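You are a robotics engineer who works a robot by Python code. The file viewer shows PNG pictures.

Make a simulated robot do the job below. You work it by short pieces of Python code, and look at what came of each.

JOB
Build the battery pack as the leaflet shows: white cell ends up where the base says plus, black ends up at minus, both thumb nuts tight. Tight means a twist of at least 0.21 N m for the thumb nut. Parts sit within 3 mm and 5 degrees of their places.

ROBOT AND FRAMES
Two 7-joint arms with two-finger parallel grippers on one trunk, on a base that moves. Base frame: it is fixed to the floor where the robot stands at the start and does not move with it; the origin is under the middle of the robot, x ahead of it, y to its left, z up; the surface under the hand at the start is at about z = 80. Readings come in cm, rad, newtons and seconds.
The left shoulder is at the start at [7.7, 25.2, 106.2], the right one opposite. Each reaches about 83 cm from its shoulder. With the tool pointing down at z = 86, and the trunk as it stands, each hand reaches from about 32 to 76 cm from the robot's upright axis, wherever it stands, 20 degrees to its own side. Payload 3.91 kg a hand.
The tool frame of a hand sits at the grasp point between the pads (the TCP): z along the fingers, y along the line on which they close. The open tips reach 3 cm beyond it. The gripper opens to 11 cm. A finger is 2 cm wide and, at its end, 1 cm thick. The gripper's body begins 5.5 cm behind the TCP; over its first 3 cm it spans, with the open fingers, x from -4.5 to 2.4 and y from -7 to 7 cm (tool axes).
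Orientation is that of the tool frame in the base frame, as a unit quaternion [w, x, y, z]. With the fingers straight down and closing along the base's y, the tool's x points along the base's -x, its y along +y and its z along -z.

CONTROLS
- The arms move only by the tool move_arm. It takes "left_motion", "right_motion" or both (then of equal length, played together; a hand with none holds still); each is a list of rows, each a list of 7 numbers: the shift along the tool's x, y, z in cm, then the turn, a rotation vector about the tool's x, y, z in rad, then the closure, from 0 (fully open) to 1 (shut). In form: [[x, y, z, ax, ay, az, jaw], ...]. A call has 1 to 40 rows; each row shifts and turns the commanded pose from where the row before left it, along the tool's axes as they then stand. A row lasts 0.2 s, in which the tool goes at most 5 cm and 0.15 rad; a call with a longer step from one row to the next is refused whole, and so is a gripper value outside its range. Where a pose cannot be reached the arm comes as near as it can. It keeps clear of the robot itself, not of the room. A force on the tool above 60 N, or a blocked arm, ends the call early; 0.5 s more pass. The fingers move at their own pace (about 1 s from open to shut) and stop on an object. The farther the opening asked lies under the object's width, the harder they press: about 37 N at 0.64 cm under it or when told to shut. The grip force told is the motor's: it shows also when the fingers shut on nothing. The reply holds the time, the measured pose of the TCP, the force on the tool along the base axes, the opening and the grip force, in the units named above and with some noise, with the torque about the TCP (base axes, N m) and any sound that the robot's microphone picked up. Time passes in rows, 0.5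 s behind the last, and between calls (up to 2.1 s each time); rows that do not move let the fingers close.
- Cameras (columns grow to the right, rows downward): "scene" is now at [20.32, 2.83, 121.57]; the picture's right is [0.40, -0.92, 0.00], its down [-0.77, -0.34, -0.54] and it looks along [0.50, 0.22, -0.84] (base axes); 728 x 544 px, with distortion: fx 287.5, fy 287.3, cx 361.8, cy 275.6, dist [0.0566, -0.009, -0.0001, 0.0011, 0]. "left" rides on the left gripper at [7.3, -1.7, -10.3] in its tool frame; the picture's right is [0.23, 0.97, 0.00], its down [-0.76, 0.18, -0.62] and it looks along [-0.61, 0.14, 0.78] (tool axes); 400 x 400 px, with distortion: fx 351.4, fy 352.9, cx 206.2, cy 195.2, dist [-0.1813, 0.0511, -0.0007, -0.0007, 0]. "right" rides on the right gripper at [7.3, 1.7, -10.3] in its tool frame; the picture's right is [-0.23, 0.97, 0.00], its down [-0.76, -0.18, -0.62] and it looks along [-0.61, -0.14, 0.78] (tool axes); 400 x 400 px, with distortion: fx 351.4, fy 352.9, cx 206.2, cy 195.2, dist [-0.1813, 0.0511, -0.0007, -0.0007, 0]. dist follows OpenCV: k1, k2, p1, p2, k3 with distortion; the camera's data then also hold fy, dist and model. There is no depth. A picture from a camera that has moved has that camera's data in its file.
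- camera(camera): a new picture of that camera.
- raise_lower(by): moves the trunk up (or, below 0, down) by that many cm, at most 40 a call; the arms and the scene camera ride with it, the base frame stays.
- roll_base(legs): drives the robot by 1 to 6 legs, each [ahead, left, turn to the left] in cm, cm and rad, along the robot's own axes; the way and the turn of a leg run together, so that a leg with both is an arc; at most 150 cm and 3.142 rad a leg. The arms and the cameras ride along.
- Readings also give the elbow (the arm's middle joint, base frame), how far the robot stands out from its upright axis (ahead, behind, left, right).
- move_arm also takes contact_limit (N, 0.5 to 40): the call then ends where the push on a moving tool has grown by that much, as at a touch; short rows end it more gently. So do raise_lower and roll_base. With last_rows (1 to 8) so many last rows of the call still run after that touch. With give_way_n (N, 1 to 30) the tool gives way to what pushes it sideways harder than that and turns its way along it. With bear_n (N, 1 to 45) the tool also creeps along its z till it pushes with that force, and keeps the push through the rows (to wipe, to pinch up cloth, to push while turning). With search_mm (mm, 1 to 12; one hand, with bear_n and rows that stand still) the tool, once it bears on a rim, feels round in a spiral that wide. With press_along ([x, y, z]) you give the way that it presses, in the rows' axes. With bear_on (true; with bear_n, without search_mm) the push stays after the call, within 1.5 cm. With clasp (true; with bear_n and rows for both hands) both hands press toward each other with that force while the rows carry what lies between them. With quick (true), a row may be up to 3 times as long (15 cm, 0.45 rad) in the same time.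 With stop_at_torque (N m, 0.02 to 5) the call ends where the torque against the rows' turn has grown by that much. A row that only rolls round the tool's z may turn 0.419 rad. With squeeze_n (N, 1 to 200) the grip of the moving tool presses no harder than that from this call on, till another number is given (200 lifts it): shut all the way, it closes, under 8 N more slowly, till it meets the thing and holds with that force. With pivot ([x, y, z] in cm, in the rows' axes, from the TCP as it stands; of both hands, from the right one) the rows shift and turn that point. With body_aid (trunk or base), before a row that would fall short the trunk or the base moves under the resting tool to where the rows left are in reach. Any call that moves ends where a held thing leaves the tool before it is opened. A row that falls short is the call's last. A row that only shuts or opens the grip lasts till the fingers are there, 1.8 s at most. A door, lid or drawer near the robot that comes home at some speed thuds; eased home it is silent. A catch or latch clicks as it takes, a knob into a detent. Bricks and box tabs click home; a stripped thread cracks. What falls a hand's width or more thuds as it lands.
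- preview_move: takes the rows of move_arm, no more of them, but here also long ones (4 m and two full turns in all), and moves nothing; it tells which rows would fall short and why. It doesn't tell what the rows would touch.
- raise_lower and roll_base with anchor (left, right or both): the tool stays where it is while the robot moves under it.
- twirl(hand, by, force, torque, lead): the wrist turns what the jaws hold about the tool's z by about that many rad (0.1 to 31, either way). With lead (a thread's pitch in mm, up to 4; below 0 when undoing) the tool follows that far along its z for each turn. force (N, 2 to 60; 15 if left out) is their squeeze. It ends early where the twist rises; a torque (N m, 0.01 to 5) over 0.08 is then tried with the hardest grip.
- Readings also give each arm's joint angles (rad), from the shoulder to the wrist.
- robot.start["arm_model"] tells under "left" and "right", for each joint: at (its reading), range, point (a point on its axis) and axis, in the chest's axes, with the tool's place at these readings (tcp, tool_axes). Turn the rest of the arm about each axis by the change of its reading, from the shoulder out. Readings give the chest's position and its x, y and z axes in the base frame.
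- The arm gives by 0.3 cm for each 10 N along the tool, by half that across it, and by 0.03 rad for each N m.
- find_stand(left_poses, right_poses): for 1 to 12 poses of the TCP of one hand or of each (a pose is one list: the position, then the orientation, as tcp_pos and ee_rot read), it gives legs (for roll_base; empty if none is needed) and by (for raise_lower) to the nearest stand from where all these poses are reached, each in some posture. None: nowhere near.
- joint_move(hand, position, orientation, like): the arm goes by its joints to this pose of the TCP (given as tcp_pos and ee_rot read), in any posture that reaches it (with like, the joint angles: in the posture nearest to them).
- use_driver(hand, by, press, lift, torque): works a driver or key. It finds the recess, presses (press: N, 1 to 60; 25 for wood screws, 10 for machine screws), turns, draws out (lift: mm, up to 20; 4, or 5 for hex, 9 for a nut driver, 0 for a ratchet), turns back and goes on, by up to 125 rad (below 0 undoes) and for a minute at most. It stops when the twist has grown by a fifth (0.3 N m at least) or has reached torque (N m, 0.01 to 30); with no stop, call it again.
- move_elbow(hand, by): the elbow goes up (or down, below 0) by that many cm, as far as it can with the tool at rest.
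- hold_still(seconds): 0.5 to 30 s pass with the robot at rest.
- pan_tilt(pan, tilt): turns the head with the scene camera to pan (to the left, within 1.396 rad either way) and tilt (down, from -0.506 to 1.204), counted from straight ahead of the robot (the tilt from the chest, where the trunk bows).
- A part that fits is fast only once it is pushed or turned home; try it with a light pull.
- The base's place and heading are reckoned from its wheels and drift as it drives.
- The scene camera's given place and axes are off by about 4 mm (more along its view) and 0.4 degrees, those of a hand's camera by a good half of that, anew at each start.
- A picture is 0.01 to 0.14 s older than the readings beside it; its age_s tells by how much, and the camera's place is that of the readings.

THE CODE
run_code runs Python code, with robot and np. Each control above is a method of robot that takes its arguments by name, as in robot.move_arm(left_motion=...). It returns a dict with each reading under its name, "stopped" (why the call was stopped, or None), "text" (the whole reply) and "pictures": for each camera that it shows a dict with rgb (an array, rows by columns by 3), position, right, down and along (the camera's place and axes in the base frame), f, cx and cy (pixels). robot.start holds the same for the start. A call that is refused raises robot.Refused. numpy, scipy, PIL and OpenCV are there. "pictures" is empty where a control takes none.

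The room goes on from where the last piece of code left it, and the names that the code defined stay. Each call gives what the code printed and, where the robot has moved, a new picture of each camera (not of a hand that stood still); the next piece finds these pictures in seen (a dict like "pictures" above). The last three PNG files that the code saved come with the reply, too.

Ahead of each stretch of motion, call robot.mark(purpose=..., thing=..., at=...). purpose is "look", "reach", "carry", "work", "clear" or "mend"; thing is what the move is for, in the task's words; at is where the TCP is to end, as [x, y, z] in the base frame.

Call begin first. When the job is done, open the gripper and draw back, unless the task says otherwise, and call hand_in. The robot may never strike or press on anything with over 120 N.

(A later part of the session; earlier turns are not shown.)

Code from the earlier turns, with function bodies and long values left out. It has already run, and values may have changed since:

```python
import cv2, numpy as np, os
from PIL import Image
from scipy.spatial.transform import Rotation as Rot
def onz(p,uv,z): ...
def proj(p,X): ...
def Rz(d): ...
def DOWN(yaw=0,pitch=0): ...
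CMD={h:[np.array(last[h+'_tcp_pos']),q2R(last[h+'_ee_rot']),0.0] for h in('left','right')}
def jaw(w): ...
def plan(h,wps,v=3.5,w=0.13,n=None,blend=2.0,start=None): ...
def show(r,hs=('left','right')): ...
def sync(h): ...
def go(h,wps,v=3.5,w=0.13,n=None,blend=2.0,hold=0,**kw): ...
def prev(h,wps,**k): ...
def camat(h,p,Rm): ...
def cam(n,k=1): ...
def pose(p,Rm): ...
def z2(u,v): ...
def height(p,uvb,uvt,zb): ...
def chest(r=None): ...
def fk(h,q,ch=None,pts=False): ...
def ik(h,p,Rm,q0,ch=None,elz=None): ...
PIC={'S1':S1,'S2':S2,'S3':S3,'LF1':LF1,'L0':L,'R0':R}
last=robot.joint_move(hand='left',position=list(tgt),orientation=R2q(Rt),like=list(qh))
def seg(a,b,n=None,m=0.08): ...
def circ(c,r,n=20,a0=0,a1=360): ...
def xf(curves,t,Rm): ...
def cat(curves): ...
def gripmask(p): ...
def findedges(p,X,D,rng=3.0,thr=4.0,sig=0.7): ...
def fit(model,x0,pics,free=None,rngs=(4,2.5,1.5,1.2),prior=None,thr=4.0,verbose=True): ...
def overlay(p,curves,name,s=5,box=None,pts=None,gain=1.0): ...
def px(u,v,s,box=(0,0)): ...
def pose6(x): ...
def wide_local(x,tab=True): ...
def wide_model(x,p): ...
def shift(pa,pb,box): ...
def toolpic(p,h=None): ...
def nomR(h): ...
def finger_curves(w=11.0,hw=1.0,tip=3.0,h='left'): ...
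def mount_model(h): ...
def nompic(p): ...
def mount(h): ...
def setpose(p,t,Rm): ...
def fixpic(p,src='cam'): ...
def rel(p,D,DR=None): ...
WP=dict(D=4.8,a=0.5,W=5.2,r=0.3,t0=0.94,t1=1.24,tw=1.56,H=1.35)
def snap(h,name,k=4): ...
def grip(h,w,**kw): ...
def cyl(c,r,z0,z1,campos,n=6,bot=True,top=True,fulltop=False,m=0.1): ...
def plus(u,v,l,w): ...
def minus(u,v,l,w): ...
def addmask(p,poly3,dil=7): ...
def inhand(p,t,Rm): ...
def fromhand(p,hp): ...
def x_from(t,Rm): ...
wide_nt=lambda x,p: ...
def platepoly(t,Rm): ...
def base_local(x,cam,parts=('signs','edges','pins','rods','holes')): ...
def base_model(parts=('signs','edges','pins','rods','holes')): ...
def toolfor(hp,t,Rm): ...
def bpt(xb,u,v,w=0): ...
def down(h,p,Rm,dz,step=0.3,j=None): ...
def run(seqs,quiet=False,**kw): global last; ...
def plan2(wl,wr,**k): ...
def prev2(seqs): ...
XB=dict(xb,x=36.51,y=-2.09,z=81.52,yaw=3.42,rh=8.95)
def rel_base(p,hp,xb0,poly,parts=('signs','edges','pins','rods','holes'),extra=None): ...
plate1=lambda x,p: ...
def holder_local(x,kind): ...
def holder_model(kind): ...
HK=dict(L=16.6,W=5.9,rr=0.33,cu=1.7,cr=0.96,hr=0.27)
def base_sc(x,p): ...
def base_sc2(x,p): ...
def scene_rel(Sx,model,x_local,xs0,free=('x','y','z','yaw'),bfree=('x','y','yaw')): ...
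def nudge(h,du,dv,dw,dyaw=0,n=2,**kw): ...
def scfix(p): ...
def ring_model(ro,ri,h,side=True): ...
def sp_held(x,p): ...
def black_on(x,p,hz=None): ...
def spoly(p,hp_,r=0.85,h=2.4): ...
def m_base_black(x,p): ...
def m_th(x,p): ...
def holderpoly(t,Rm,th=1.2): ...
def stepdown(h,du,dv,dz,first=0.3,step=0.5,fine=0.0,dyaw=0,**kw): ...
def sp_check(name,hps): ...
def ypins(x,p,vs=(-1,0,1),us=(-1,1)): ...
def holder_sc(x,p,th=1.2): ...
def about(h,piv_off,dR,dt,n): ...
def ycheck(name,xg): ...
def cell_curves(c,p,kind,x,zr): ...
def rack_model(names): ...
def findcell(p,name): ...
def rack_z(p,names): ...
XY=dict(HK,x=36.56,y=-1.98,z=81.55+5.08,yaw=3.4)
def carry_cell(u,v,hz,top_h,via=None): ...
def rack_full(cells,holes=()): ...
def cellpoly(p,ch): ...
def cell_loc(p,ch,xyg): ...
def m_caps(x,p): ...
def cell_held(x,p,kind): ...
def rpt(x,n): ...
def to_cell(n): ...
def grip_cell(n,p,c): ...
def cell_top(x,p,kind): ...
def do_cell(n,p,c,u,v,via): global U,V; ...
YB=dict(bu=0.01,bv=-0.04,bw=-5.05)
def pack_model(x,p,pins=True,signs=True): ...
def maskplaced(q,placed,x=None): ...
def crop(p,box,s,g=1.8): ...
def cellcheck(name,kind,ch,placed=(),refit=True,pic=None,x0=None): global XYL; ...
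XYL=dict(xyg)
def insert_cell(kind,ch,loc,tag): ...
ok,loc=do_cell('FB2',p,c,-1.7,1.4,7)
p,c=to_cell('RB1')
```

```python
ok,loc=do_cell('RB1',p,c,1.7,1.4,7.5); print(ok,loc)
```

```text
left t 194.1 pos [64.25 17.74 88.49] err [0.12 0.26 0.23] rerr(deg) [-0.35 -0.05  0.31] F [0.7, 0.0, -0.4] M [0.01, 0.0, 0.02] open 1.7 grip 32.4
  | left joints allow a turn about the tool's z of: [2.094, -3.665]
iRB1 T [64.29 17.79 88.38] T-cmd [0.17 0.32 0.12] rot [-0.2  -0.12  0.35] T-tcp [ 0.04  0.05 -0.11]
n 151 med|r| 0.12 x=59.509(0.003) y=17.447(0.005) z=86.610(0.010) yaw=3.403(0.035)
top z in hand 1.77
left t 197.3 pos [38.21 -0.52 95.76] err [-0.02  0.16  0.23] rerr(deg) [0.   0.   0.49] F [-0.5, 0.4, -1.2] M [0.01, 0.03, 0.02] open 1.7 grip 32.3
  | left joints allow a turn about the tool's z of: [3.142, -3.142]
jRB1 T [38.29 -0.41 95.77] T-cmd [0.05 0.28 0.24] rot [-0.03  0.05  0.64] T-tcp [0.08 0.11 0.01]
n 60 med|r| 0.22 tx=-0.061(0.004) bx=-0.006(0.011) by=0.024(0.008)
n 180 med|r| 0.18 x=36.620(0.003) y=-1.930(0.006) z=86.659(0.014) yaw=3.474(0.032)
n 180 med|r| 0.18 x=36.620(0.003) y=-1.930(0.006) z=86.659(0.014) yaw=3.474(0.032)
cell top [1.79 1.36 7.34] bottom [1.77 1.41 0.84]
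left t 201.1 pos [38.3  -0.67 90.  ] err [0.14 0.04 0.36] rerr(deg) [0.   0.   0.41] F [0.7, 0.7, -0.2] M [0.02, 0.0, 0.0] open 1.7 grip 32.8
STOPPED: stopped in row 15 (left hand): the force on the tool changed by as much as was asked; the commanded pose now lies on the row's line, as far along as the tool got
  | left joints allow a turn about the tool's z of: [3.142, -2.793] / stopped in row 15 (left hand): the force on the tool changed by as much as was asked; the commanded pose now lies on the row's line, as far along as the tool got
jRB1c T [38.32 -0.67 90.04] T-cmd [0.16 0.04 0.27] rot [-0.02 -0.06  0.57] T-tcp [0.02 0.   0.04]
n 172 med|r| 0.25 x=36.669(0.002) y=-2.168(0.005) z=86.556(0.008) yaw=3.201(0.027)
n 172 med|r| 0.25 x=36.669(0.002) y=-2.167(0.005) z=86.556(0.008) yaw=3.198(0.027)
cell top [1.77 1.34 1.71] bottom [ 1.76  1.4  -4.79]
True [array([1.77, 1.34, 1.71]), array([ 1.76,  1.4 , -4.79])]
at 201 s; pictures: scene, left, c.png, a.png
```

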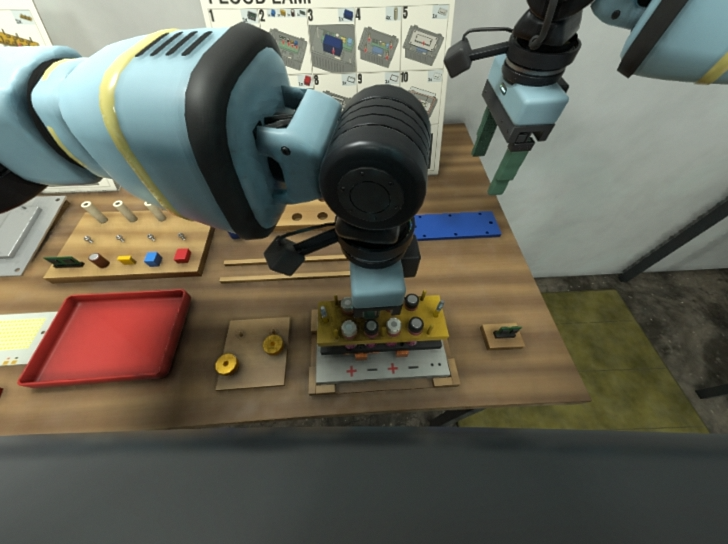

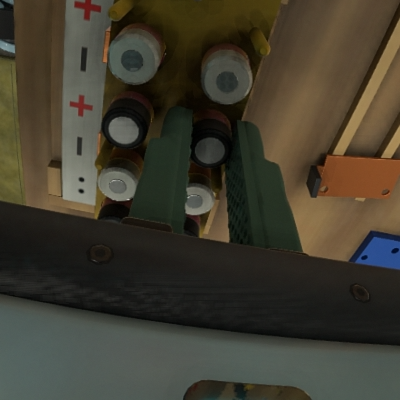

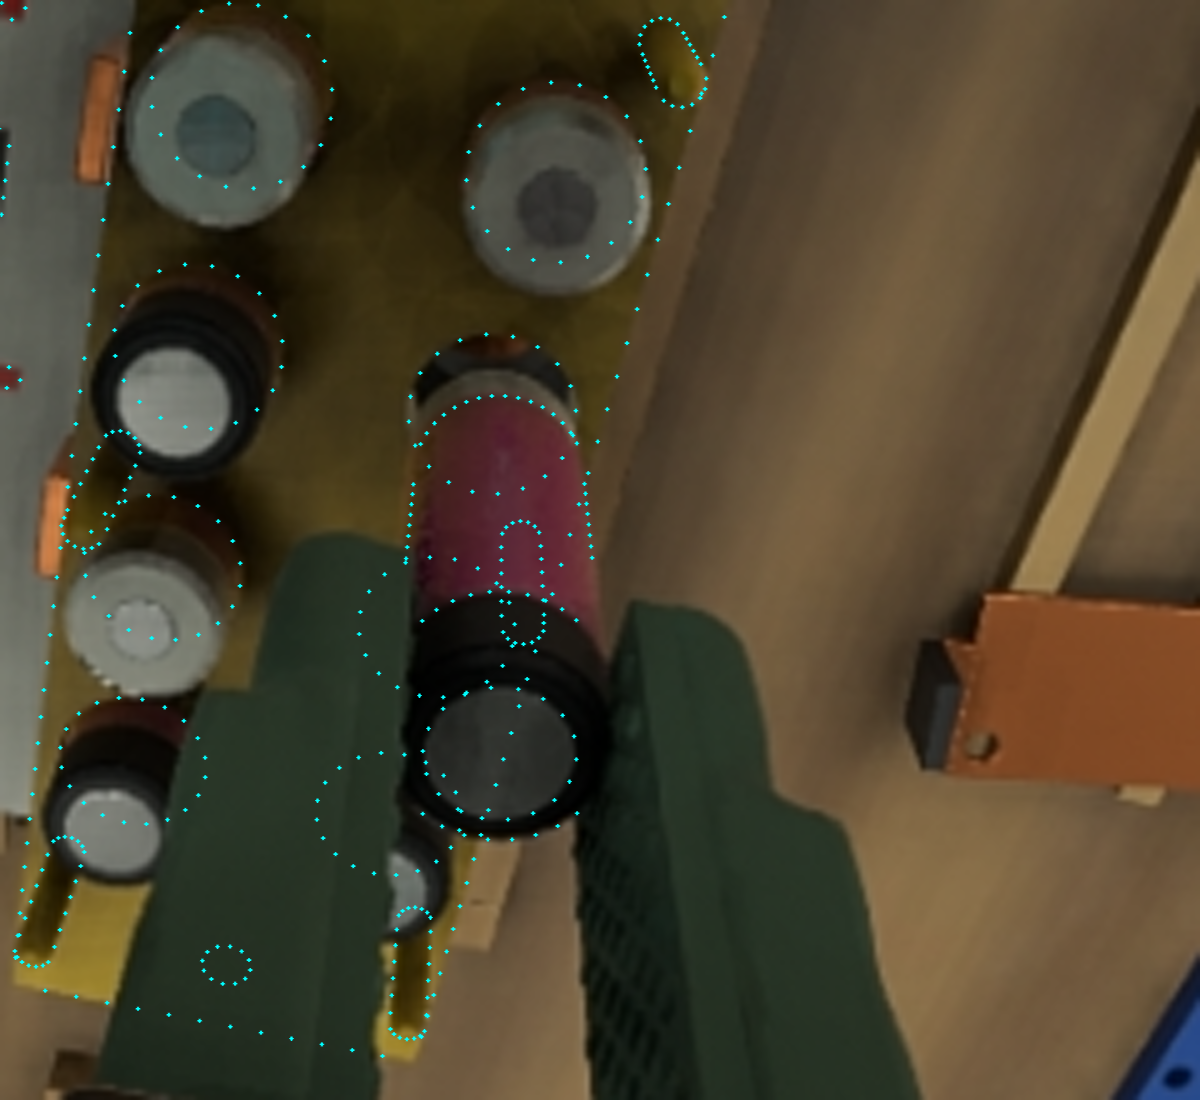

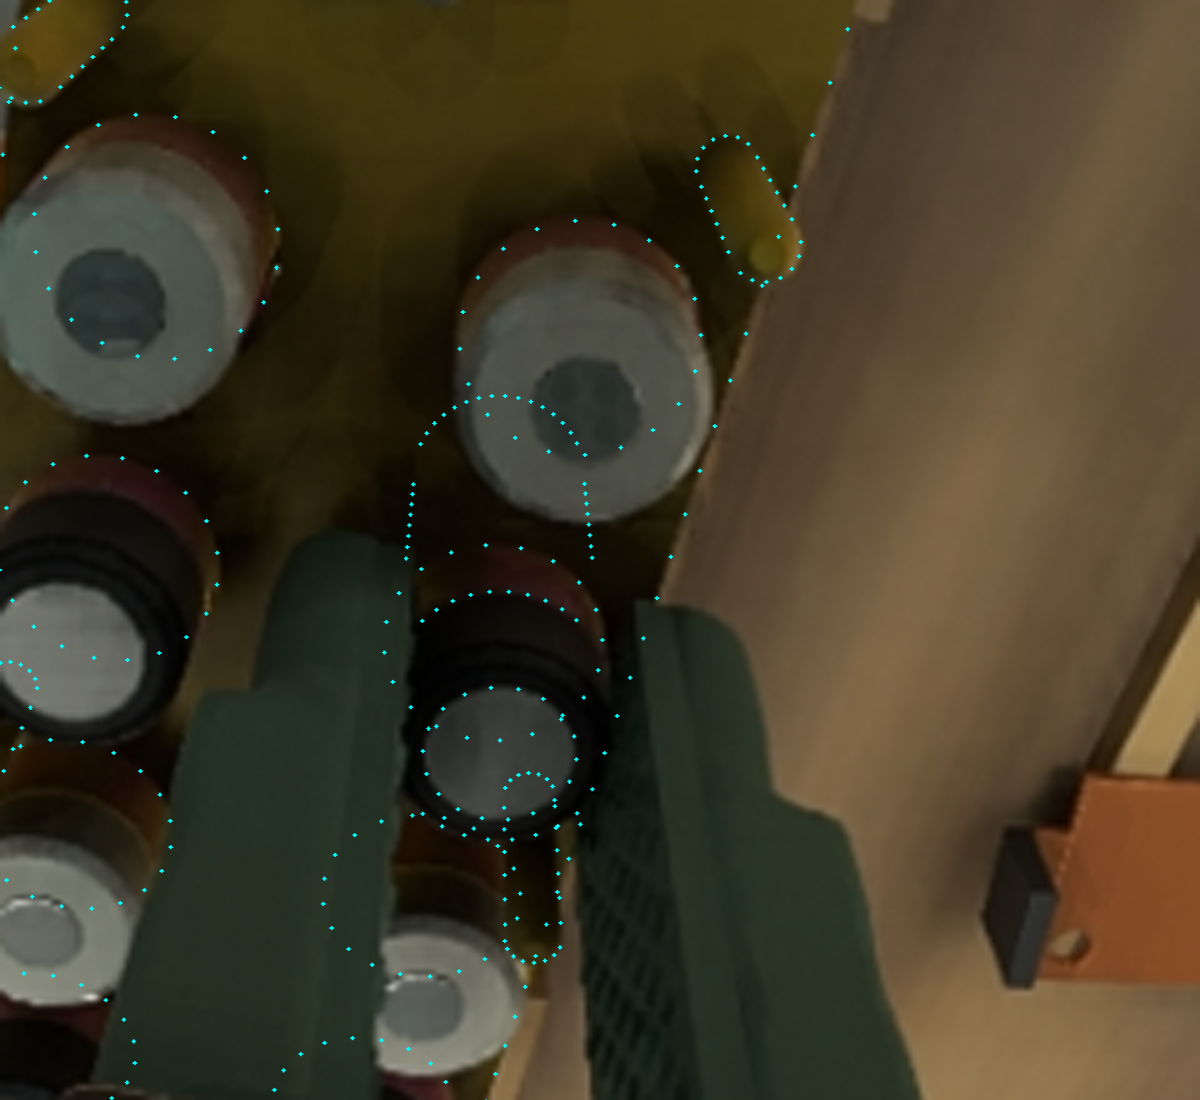

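```python
print(WP); print(list(PIC))
Image.fromarray(crop(PIC['jRB1c'],(290,130,400,220),10,1.5)).save('a.png')
```

```text
{'D': 4.8, 'a': 0.5, 'W': 5.2, 'r': 0.30142957253523106, 't0': 1.0398901458765797, 't1': 1.383829187075415, 'tw': 1.582726184488177, 'H': 1.3718866429530387}
['S1', 'S2', 'S3', 'LF1', 'L0', 'R0', 'a1', 'a2', 'S4', 'R1', 'a3', 'a4', 'b1', 'b2', 'b3', 'b4', 'c1', 'k1', 'c2', 'c3', 'c4', 'k2', 'd1', 'S5', 'k3', 'k4', 'S6', 'S7', 'k5', 'S8', 'S9', 'k6', 'd2', 'y1', 'S10', 'd3', 'e1', 'S11', 'e2', 'e3', 'd4', 'd5', 'e4', 'e5', 'e6', 'e7', 'e8', 'e9', 'e10', 'y2', 'f1', 'y3', 'S12', 'S13', 'S14', 'y4', 'y15', 'S15', 'y16', 'S16', 'y17', 'S17', 'y18', 'S18', 'f2', 'S19', 'g1', 'g2', 'g3', 'hRW3', 'iRW3', 'g4', 'g4c', 'hFW4', 'iFW4', 'jFW4', 'jFW4b', 'jFW4c', 'hRW2', 'iRW2', 'jRW2', 'jRW2c', 'hFB3', 'iFB3', 'jFB3', 'jFB3c', 'jFB3d', 'jFB3e', 'jFB3f', 'hRB4', 'iRB4', 'jRB4', 'jRB4c', 'hFB2', 'iFB2', 'jFB2', 'jFB2b', 'jFB2c', 'hRB1', 'iRB1', 'jRB1', 'jRB1c']
at 201 s; pictures: a.png
```

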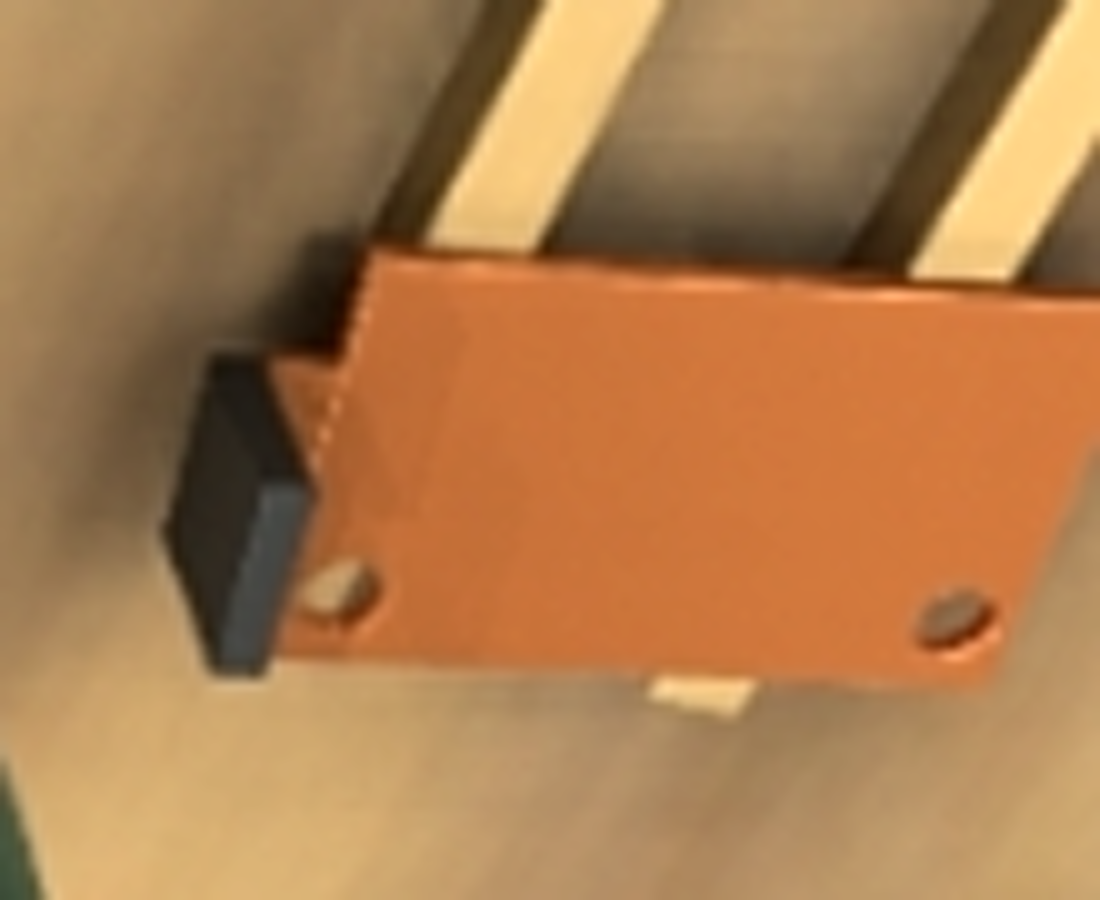

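```python
p=PIC['jRB1c']
for nm,uv in dict(h1=(290+34.0,130+59.3),h2=(290+95.7,130+62.2),cFL=(290+37.2,130+25.5),cRR=(290+98.8,130+68.5),tabL=(290+34.2,130+36)).items():
    print(nm,onz(p,np.array(uv)-0.5,80.77))
for uv in [(26.3,48.3),(31.2,48.9),(21.5,67.5),(26.4,67.6)]: print(onz(p,np.array(uv)+[290,130]-0.5,80.77+1.37))
Image.fromarray(cv2.resize(PIC['LF1']['rgb'],None,fx=3,fy=3,interpolation=cv2.INTER_CUBIC)).save('a.png')
```

```text
h1 [48.45 -5.55 80.77]
h2 [53.14 -4.34 80.77]
cFL [47.27 -2.97 80.77]
cRR [53.75 -4.77 80.77]
tabL [47.48 -3.78 80.77]
[46.65 -4.09 82.14]
[46.99 -4.03 82.14]
[47.1  -5.61 82.14]
[47.43 -5.51 82.14]
at 201 s; pictures: a.png
```

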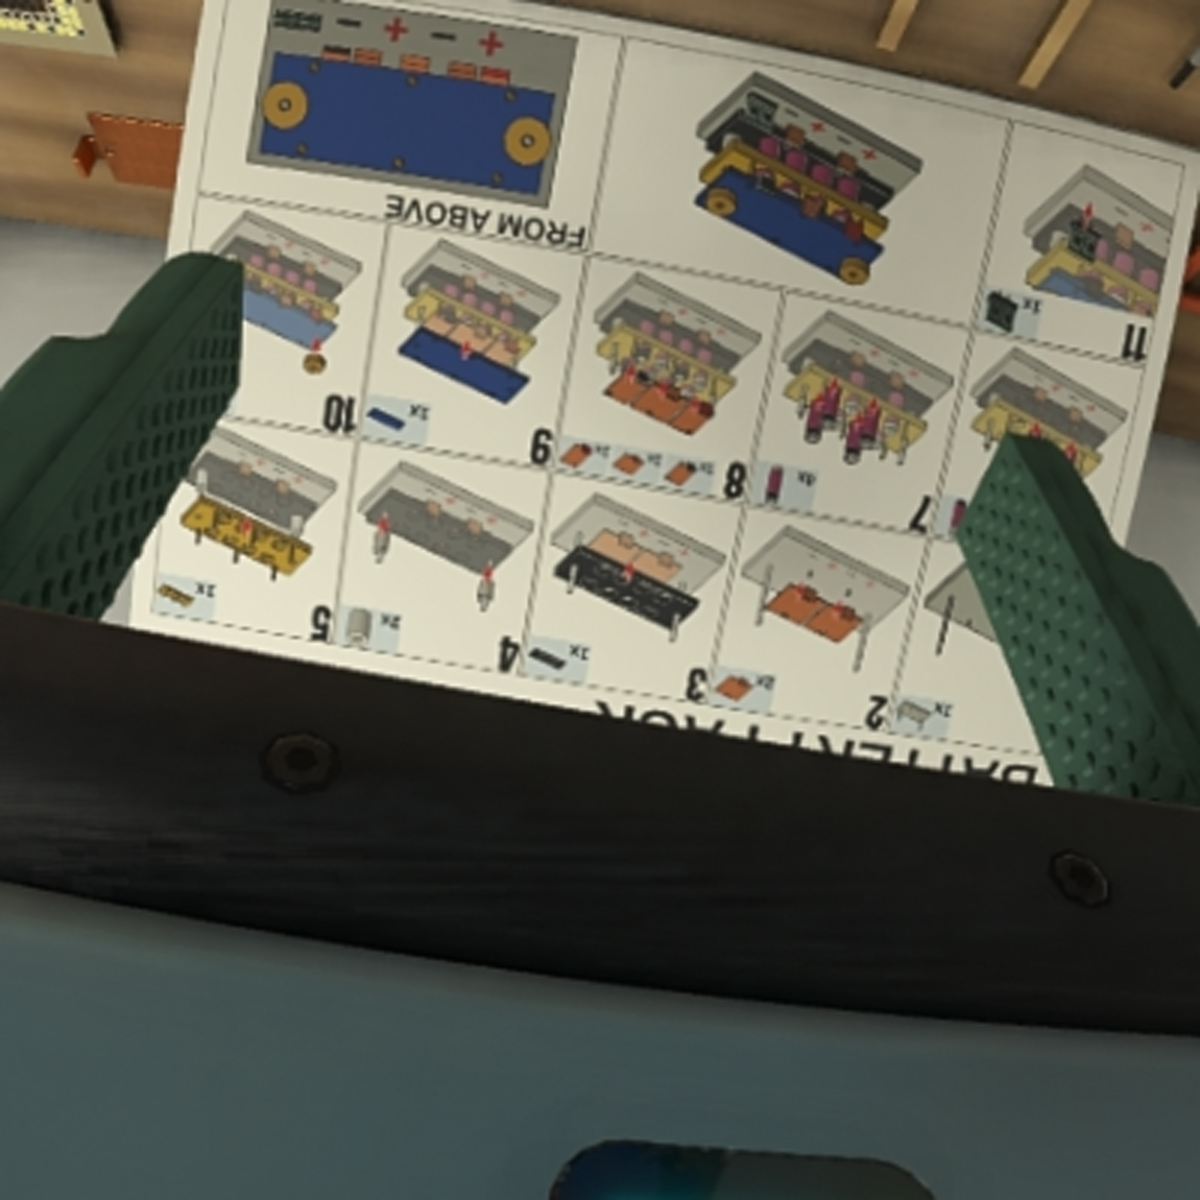

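```python
NP=dict(D=4.8,a=0.5,b=0.5,w=2.8,r=0.3,t0=1.04,t1=1.38,tw=1.58,H=1.37,vt=1.1)
def narrow_local(x,s,tab=True):
    x=dict(NP,**{k:v for k,v in x.items() if k in NP}); D,a,b,w,r=x['D'],x['a'],x['b'],x['w'],x['r']; vt=x['vt']
    c=[seg((-a,s*w,0),(D+a,s*w,0)),seg((D+a,s*w,0),(D+a,-s*b,0),10),seg((D+a,-s*b,0),(-a,-s*b,0)),seg((-a,s*w,0),(-a,s*(vt+0.85),0),4),circ((0,0,0),r,14),circ((D,0,0),r,14)]
    if tab:
        t0,t1,tw,H=x['t0'],x['t1'],x['tw']/2,x['H']; v0,v1=s*vt-tw,s*vt+tw
        c+=[seg((-t0,v1,H),(-t0,v0,H),6),seg((-t1,v1,H),(-t1,v0,H),6),seg((-t0,v1,H),(-t1,v1,H),2,0.35),seg((-t0,v0,H),(-t1,v0,H),2,0.35)]
    return c
def narrow_model(s,tab=True): return lambda x,p: xf(narrow_local(x,s,tab),*pose6(x))
x0=dict(NP,x=48.45,y=-5.55,z=80.77,yaw=14.5)
for nm in ['jRB1c','jRB1','hRW3','hFW4','hFB3']:
    p=PIC[nm]; uv=proj(p,np.array([[50.5,-4,80.77]]))[0]; print(nm,uv)
xN=fit(narrow_model(1),x0,[PIC['jRB1c']],free=['x','y','z','yaw','b','w','vt','a','H'],rngs=(3,2,1.2))
overlay(PIC['jRB1c'],narrow_model(1)(xN,p),'a.png',10,(290,130,400,220),gain=1.5)
xN2=fit(narrow_model(1),xN,[PIC['jRB1']],free=['x','y','z','yaw','b','w','vt','a','H'],rngs=(3,2,1.2))
overlay(PIC['jRB1'],narrow_model(1)(xN2,p),'b.png',gain=1.5)
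```

```text
jRB1c [358.55 179.15]
jRB1 [334.68 141.72]
hRW3 [ -5.86 164.07]
hFW4 [ 50.89 122.08]
hFB3 [ 46.89 176.58]
n 77 med|r| 0.15 x=48.390(0.062) y=-5.504(0.048) z=80.886(0.083) yaw=14.690(0.172) b=0.595(0.015) w=2.795(0.018) vt=1.169(0.048) a=0.493(0.015) H=1.481(0.057)
n 83 med|r| 0.12 x=48.365(0.077) y=-5.358(0.061) z=80.933(0.128) yaw=14.840(0.178) b=0.594(0.016) w=2.802(0.021) vt=1.181(0.050) a=0.501(0.017) H=1.530(0.066)
at 201 s; pictures: a.png, b.png
```

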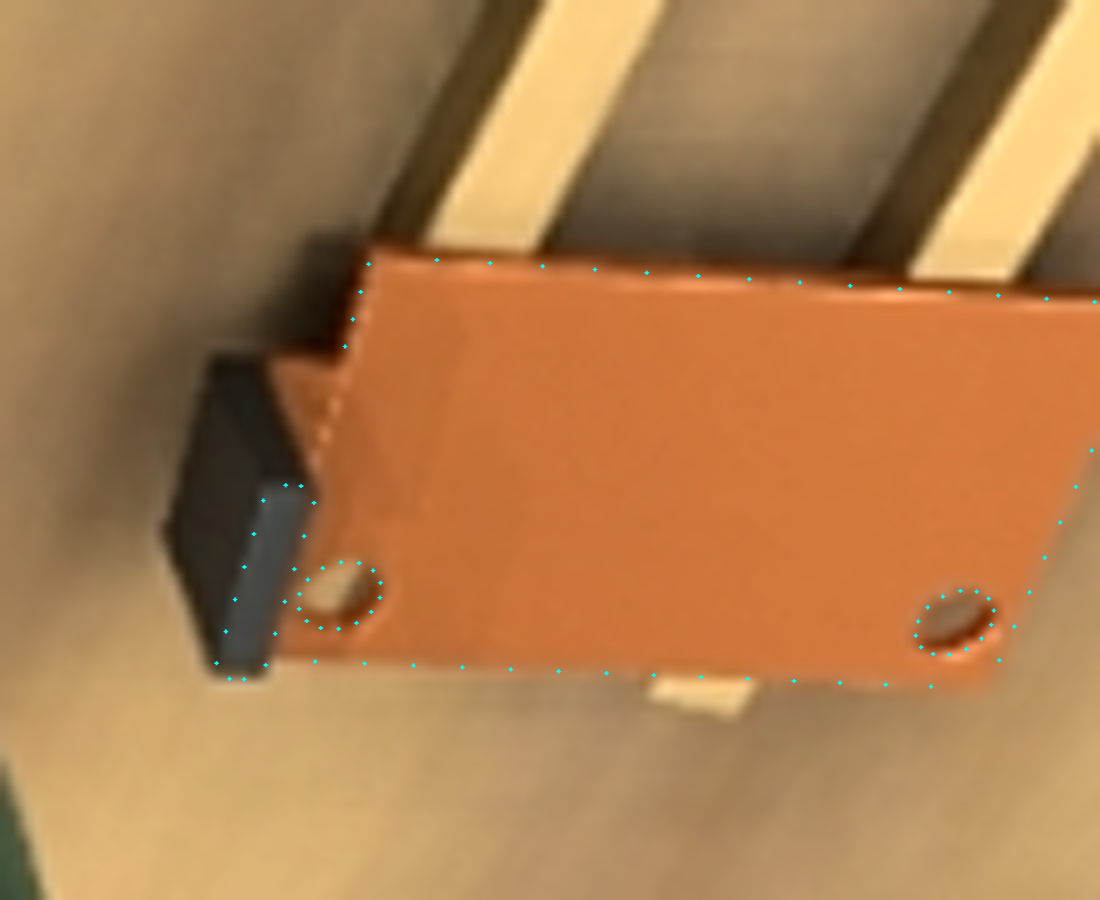

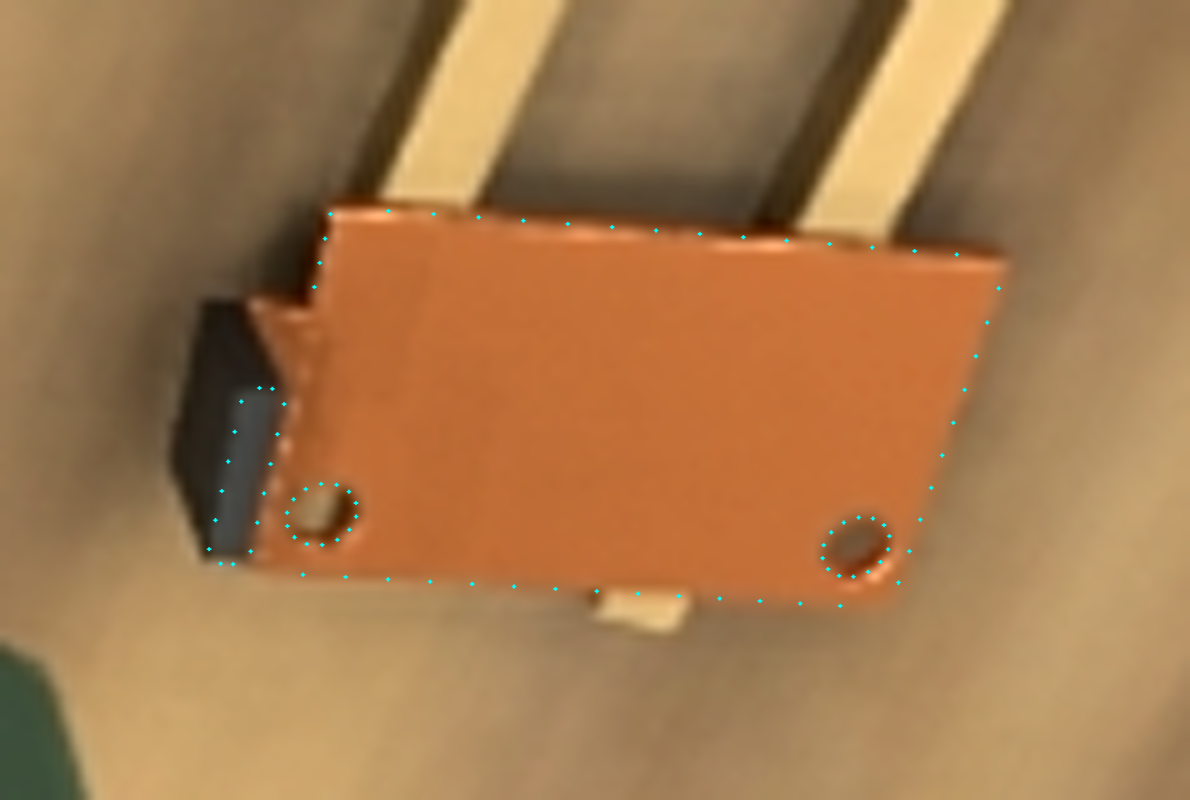

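```python
NP.update(b=0.6,w=2.8,vt=1.1,H=1.4)
xN=fit(narrow_model(1),dict(x=48.4,y=-5.5,z=80.8,yaw=14.7),[PIC['jRB1c']],free=['x','y','yaw'],rngs=(3,2,1.2))
def tabpt(x,s,h): 
    t,Rm=pose6(x); return t+Rm@np.array([-1.21,s*NP['vt'],0])+[0,0,h]
G=tabpt(xN,1,3.66); GR=DOWN(xN['yaw']-90); print(G)
robot.mark(purpose='reach',thing='narrow top plate with the black tab',at=list(G))
p0,Rm,j=CMD['left']
H=G+[-0.12,-0.15,3.0]
s=[(p0,Rm,jaw(2.3))]*2+plan('left',[(p0+[0,0,4.6],None,jaw(2.4)),(H+[-0.8,0,6.5],GR,jaw(2.6)),(H,None,jaw(2.6))],start=(p0,Rm,jaw(2.3)),v=3.4,blend=2.5)
r=run({'left':s})
p=snap('left','n1')
xN=fit(narrow_model(1),xN,[p],free=['x','y','z','yaw'],rngs=(5,3,2,1.2))
overlay(p,narrow_model(1)(xN,p),'a.png',gain=1.4)
```

```text
n 78 med|r| 0.15 x=48.455(0.007) y=-5.548(0.006) yaw=14.696(0.138)
[47.01 -4.79 84.46]
left t 203.7 pos [47.05 -4.92 87.64] err [0.16 0.02 0.18] rerr(deg) [-0.07 -0.09  0.42] F [-0.4, -0.4, -0.2] M [0.02, 0.01, 0.01] open 2.48 grip 0.0
  | left joints allow a turn about the tool's z of: [3.142, -2.793]
n1 T [46.93 -4.98 87.67] T-cmd [ 0.04 -0.04  0.21] rot [ 0.12 -0.1   0.54] T-tcp [-0.12 -0.06  0.03]
n 77 med|r| 0.15 x=48.436(0.013) y=-5.651(0.009) z=80.784(0.025) yaw=14.757(0.099)
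at 204 s; pictures: scene, left, a.png
```

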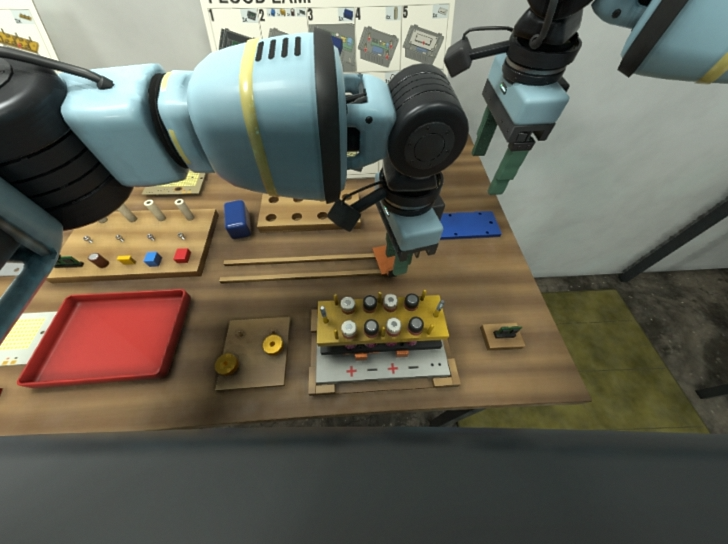

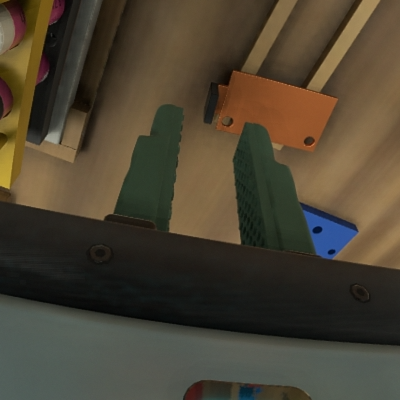

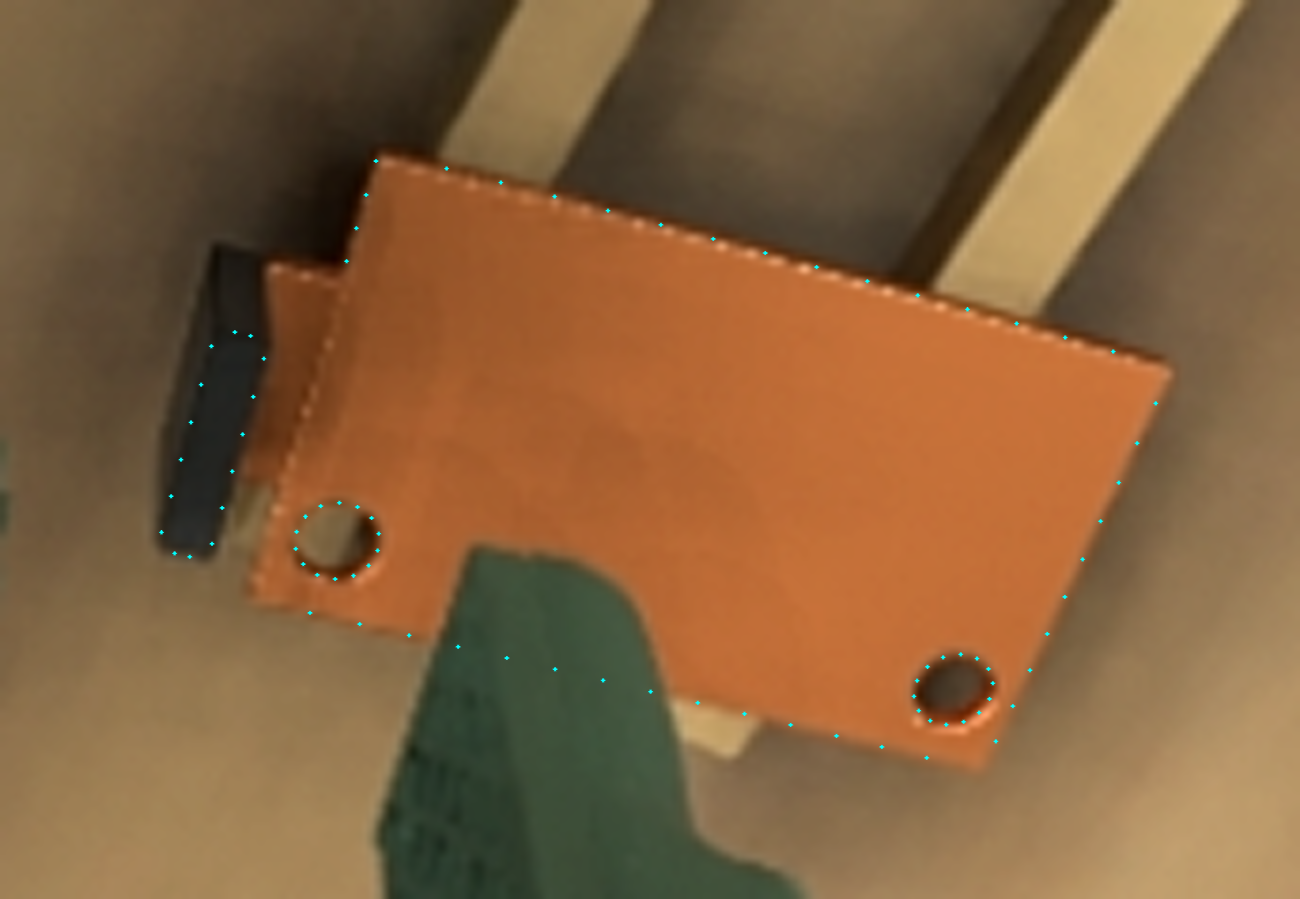

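```python
G=tabpt(xN,1,3.62); GR=DOWN(xN['yaw']-90)
gp,gR=rel(p,G,GR)
r=run({'left':plan('left',[(gp+[0,0,1.2],gR,jaw(1.8)),(gp,gR,jaw(1.4))],v=1.5)+[(gp,gR,1.0)]*2})
p=snap('left','n2')
xN2=fit(narrow_model(1,False),xN,[p],free=['x','y','z','yaw'],rngs=(5,3,2,1.2))
overlay(p,narrow_model(1)(xN2,p),'a.png',gain=1.4)
hp=inhand(p,*pose6(xN2)); print(hp[0],np.degrees(Rot.from_matrix(DOWN(-90)@hp[1]).as_rotvec()))
```

```text
left t 205.6 pos [47.06 -4.8  84.45] err [0.11 0.06 0.26] rerr(deg) [-0.05 -0.12  0.33] F [-0.4, -0.1, 0.0] M [-0.01, 0.0, 0.0] open 0.28 grip 37.0
  | left joints allow a turn about the tool's z of: [3.142, -2.793]
n2 T [47.09 -4.79 84.37] T-cmd [0.14 0.07 0.18] rot [-0.13 -0.19  0.27] T-tcp [ 0.03  0.01 -0.08]
n 50 med|r| 0.08 x=48.531(0.012) y=-5.514(0.009) z=80.712(0.018) yaw=14.637(0.115)
[-1.05  1.21  3.67] [0.26 0.03 0.15]
at 206 s; pictures: scene, left, a.png
```

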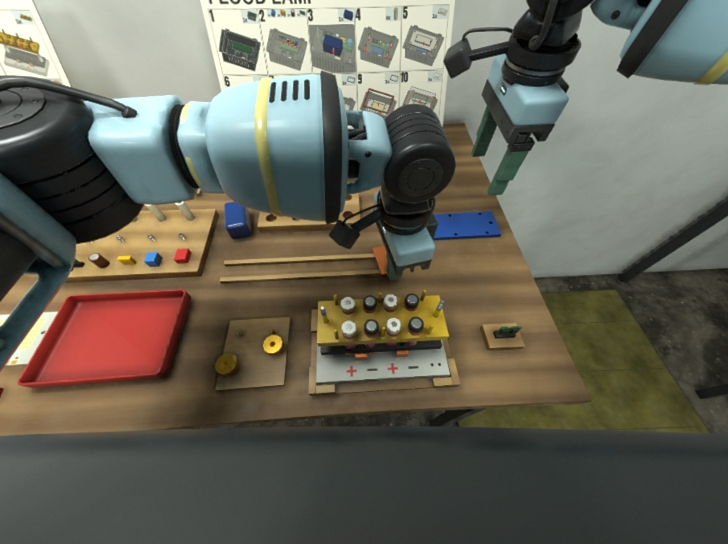

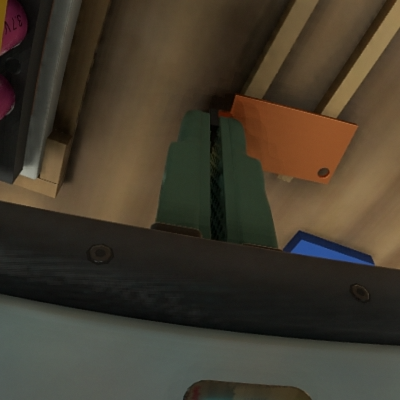

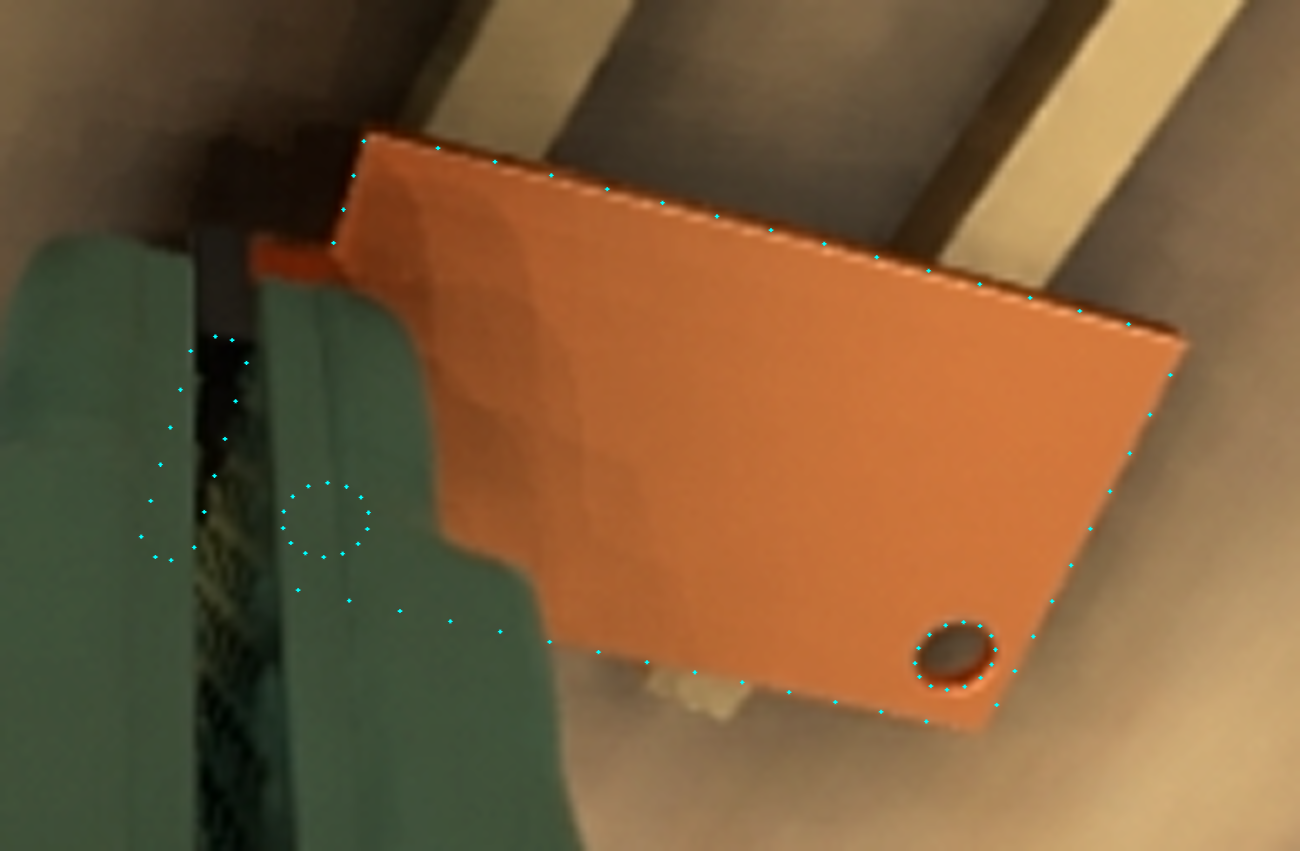

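```python
XY.update(x=36.68,y=-2.02,z=86.58)
def platecheck(name,model,hp,s,refit=True,poly=None,free=('x','y','z','yaw'),x0=None,pic=None,extra=()):
    global XYL
    p=pic or snap('left',name)
    xp=x_from(*fromhand(p,hp))
    if refit: xp=fit(model,xp,[p],free=list(free),rngs=(3,2,1.2))
    t,Rm=pose6(xp); hp=inhand(p,t,Rm)
    pl=np.array([(-0.5,s*2.8,0),(5.3,s*2.8,0),(5.3,-s*0.6,0),(-0.5,-s*0.6,0)]) if s else np.array([(-0.5,2.6,0),(5.3,2.6,0),(5.3,-2.6,0),(-0.5,-2.6,0)])
    q=addmask(p,pl@Rm.T+t)
    for e in extra: q=addmask(q,e,3)
    best=None
    for s0 in ([XY,XYL] if x0 is None else [x0]):
        xyg=fit(top_model,s0,[q],free=['x','y','z','yaw'],rngs=(5,3,2,1.2))
        e,n,ok=findedges(q,*cat(top_model(xyg,q)),rng=1.2,thr=4.0); r=np.abs(((proj(q,cat(top_model(xyg,q))[0])-e)*n).sum(1))[ok]
        sc=(r<0.4).sum()
        if best is None or sc>best[0]: best=(sc,xyg)
    xyg=best[1]; XYL=dict(xyg); ty,Ry_=pose6(xyg)
    loc=[Ry_.T@(t+Rm@np.array([d,0,0])-ty) for d in(0,4.8)]
    print('front hole',loc[0],'rear hole',loc[1],'tilt',np.degrees(Rot.from_matrix(Ry_.T@Rm).as_rotvec()),'hp',hp[0])
    overlay(q,top_model(xyg,q)+model(xp,p),'a.png',4,(100,0,400,230),gain=1.3)
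    return hp,loc
def top_model(x,p):
    """what still shows of the pack with the cells in: yellow outline, pins, base marks, cell tops' bright discs"""
    t,Rm=pose6(x); cam_=Rm.T@(p['position']-t); L,W=HK['L']/2,HK['W']/2
    o=[seg((-W,-L,0),(-W,L,0),30),seg((W,-L,0),(W,L,0),30),seg((-W,-L,0),(W,-L,0),12),seg((-W,L,0),(W,L,0),12)]
    for s in(-1,1):
        for k in(-1,0,1): o+=cyl((s*2.4,k*5.8),0.232,0,2.22,cam_,n=6,bot=True,top=True)
    b=base_local(XB,cam_,('signs','holes'))+[seg((XB['uf'],-6,0),(XB['uf'],6,0),20,0)]
    o+=xf(b,np.array([YB['bu'],YB['bv'],YB['bw']]),np.eye(3))
    return xf(o,t,Rm)
hpN=hp
D,DR=toolfor(hp,bpt(XY,-2.4,-5.8,3.15),Rz(XY['yaw'])); off=np.array([0.13,0.05,0.2])
robot.mark(purpose='carry',thing='narrow top plate with the black tab',at=list(D-[0,0,1.25]))
p0=CMD['left'][0]; D=D-off
s=plan('left',[(p0+[0,0,5],),(np.array([p0[0]-1,p0[1],D[2]+2.2]),),(D+[0,0,2.2],DR),(D,)],v=3.2,blend=2.2)
r=run({'left':s})
hp,loc=platecheck('n3',narrow_model(1,False),hp,1)
```

```text
left t 208.2 pos [33.23 -6.96 93.47] err [0.01 0.05 0.28] rerr(deg) [-0.15  0.11  0.48] F [-0.3, 0.7, -0.9] M [-0.02, 0.03, 0.01] open 0.28 grip 37.0
  | left joints allow a turn about the tool's z of: [3.316, -2.793]
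n3 T [33.3  -6.93 93.62] T-cmd [0.07 0.08 0.42] rot [-0.21  0.1   0.46] T-tcp [0.07 0.03 0.15]
n 48 med|r| 0.12 x=34.414(0.015) y=-7.760(0.011) z=90.201(0.026) yaw=3.467(0.122)
n 123 med|r| 0.21 x=36.731(0.005) y=-2.070(0.004) z=86.563(0.018) yaw=3.122(0.050)
n 123 med|r| 0.21 x=36.731(0.005) y=-2.070(0.004) z=86.563(0.018) yaw=3.122(0.050)
front hole [-2.62 -5.56  3.64] rear hole [ 2.18 -5.53  3.63] tilt [-0.2   0.11  0.34] hp [-0.88  1.06  3.42]
at 208 s; pictures: scene, left, a.png
```

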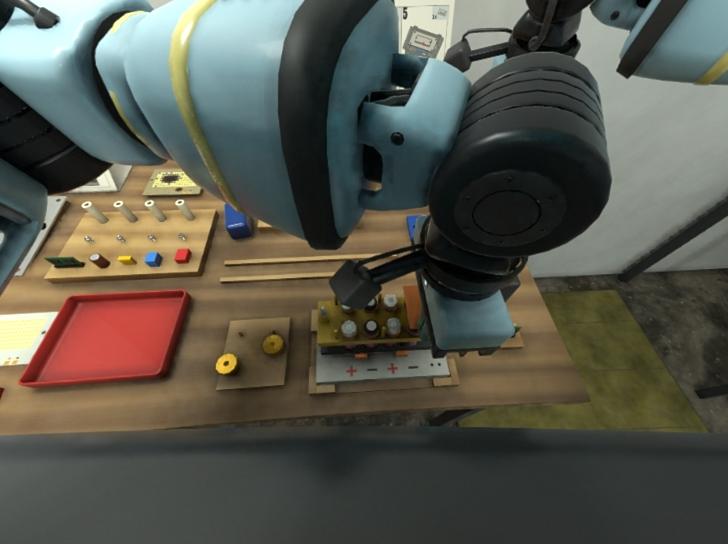

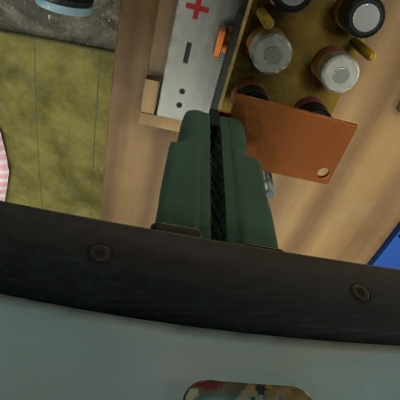

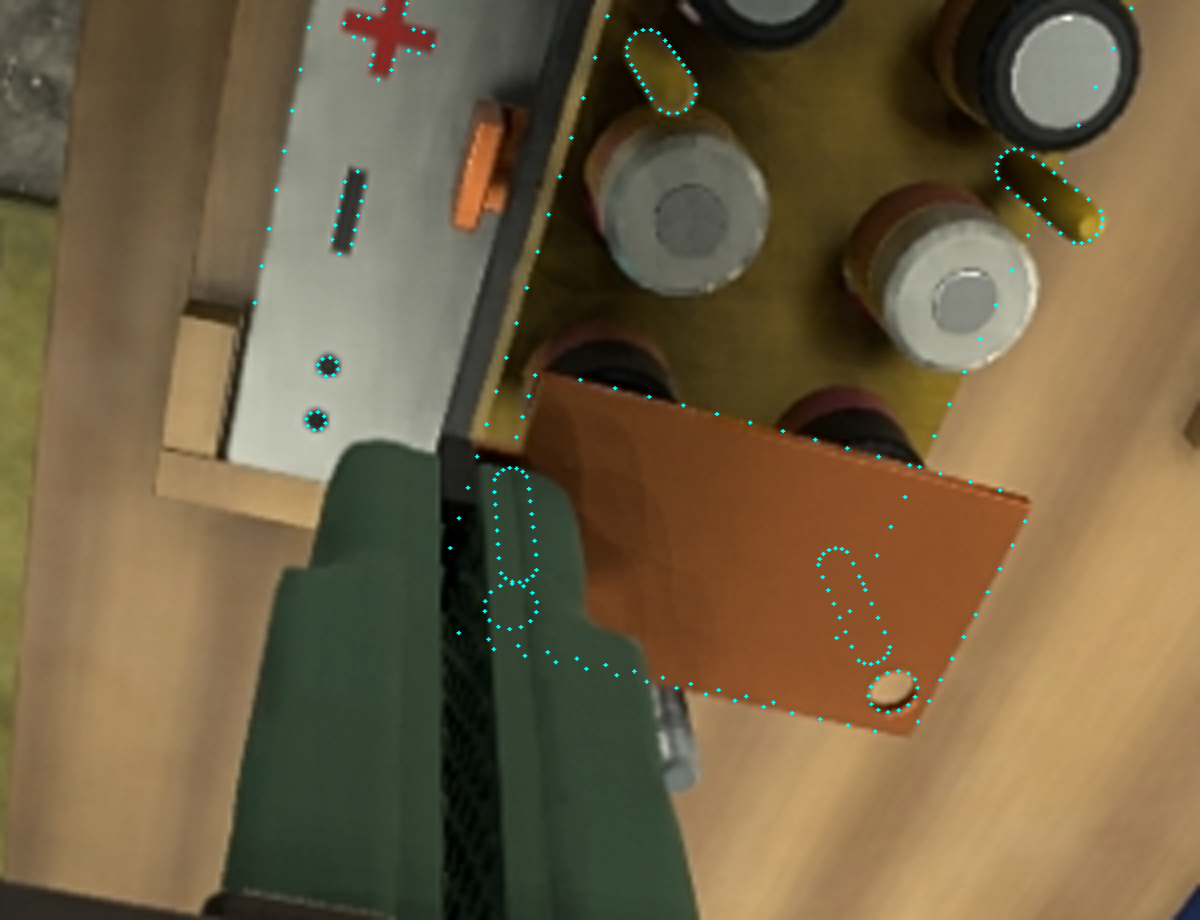

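```python
def top_model(x,p):
    t,Rm=pose6(x); cam_=Rm.T@(p['position']-t); L,W=HK['L']/2,HK['W']/2
    o=[seg((-W,-L,0),(-W,L,0),16),seg((W,-L,0),(W,L,0),30),seg((-W,-L,0),(W,-L,0),12),seg((-W,L,0),(W,L,0),12)]
    for s in(-1,1):
        for k in(-1,0,1): o+=cyl((s*2.4,k*5.8),0.232,0,2.22,cam_,n=6,bot=True,top=True)
        for v,rad in((4.2,0.39),(1.4,0.613),(-1.4,0.39),(-4.2,0.613)):
            if (s*1.7,v) not in COVERED: o.append(circ((s*1.7,v,1.7),rad,12))
    b=base_local(XB,cam_,('signs','holes'))+[seg((XB['uf'],-6,0),(XB['uf'],6,0),20,0)]
    o+=xf(b,np.array([YB['bu'],YB['bv'],YB['bw']]),np.eye(3))
    return xf(o,t,Rm)
COVERED=[]
p=PIC['n3']
ex=[np.vstack([circ(bpt(XY,pu,-4.2,w),0.95,12)[0] for w in(0,1.7)]) for pu in(-1.7,1.7)]
hp,loc=platecheck('n3',narrow_model(1,False),hpN,1,refit=False,pic=p,extra=ex)
```

```text
n 146 med|r| 0.25 x=36.735(0.005) y=-2.070(0.004) z=86.576(0.015) yaw=3.091(0.051)
n 146 med|r| 0.25 x=36.735(0.005) y=-2.070(0.004) z=86.576(0.015) yaw=3.091(0.051)
front hole [-2.47 -5.73  3.38] rear hole [ 2.33 -5.66  3.37] tilt [-0.2   0.11  0.77] hp [-1.05  1.21  3.67]
at 208 s; pictures: a.png
```

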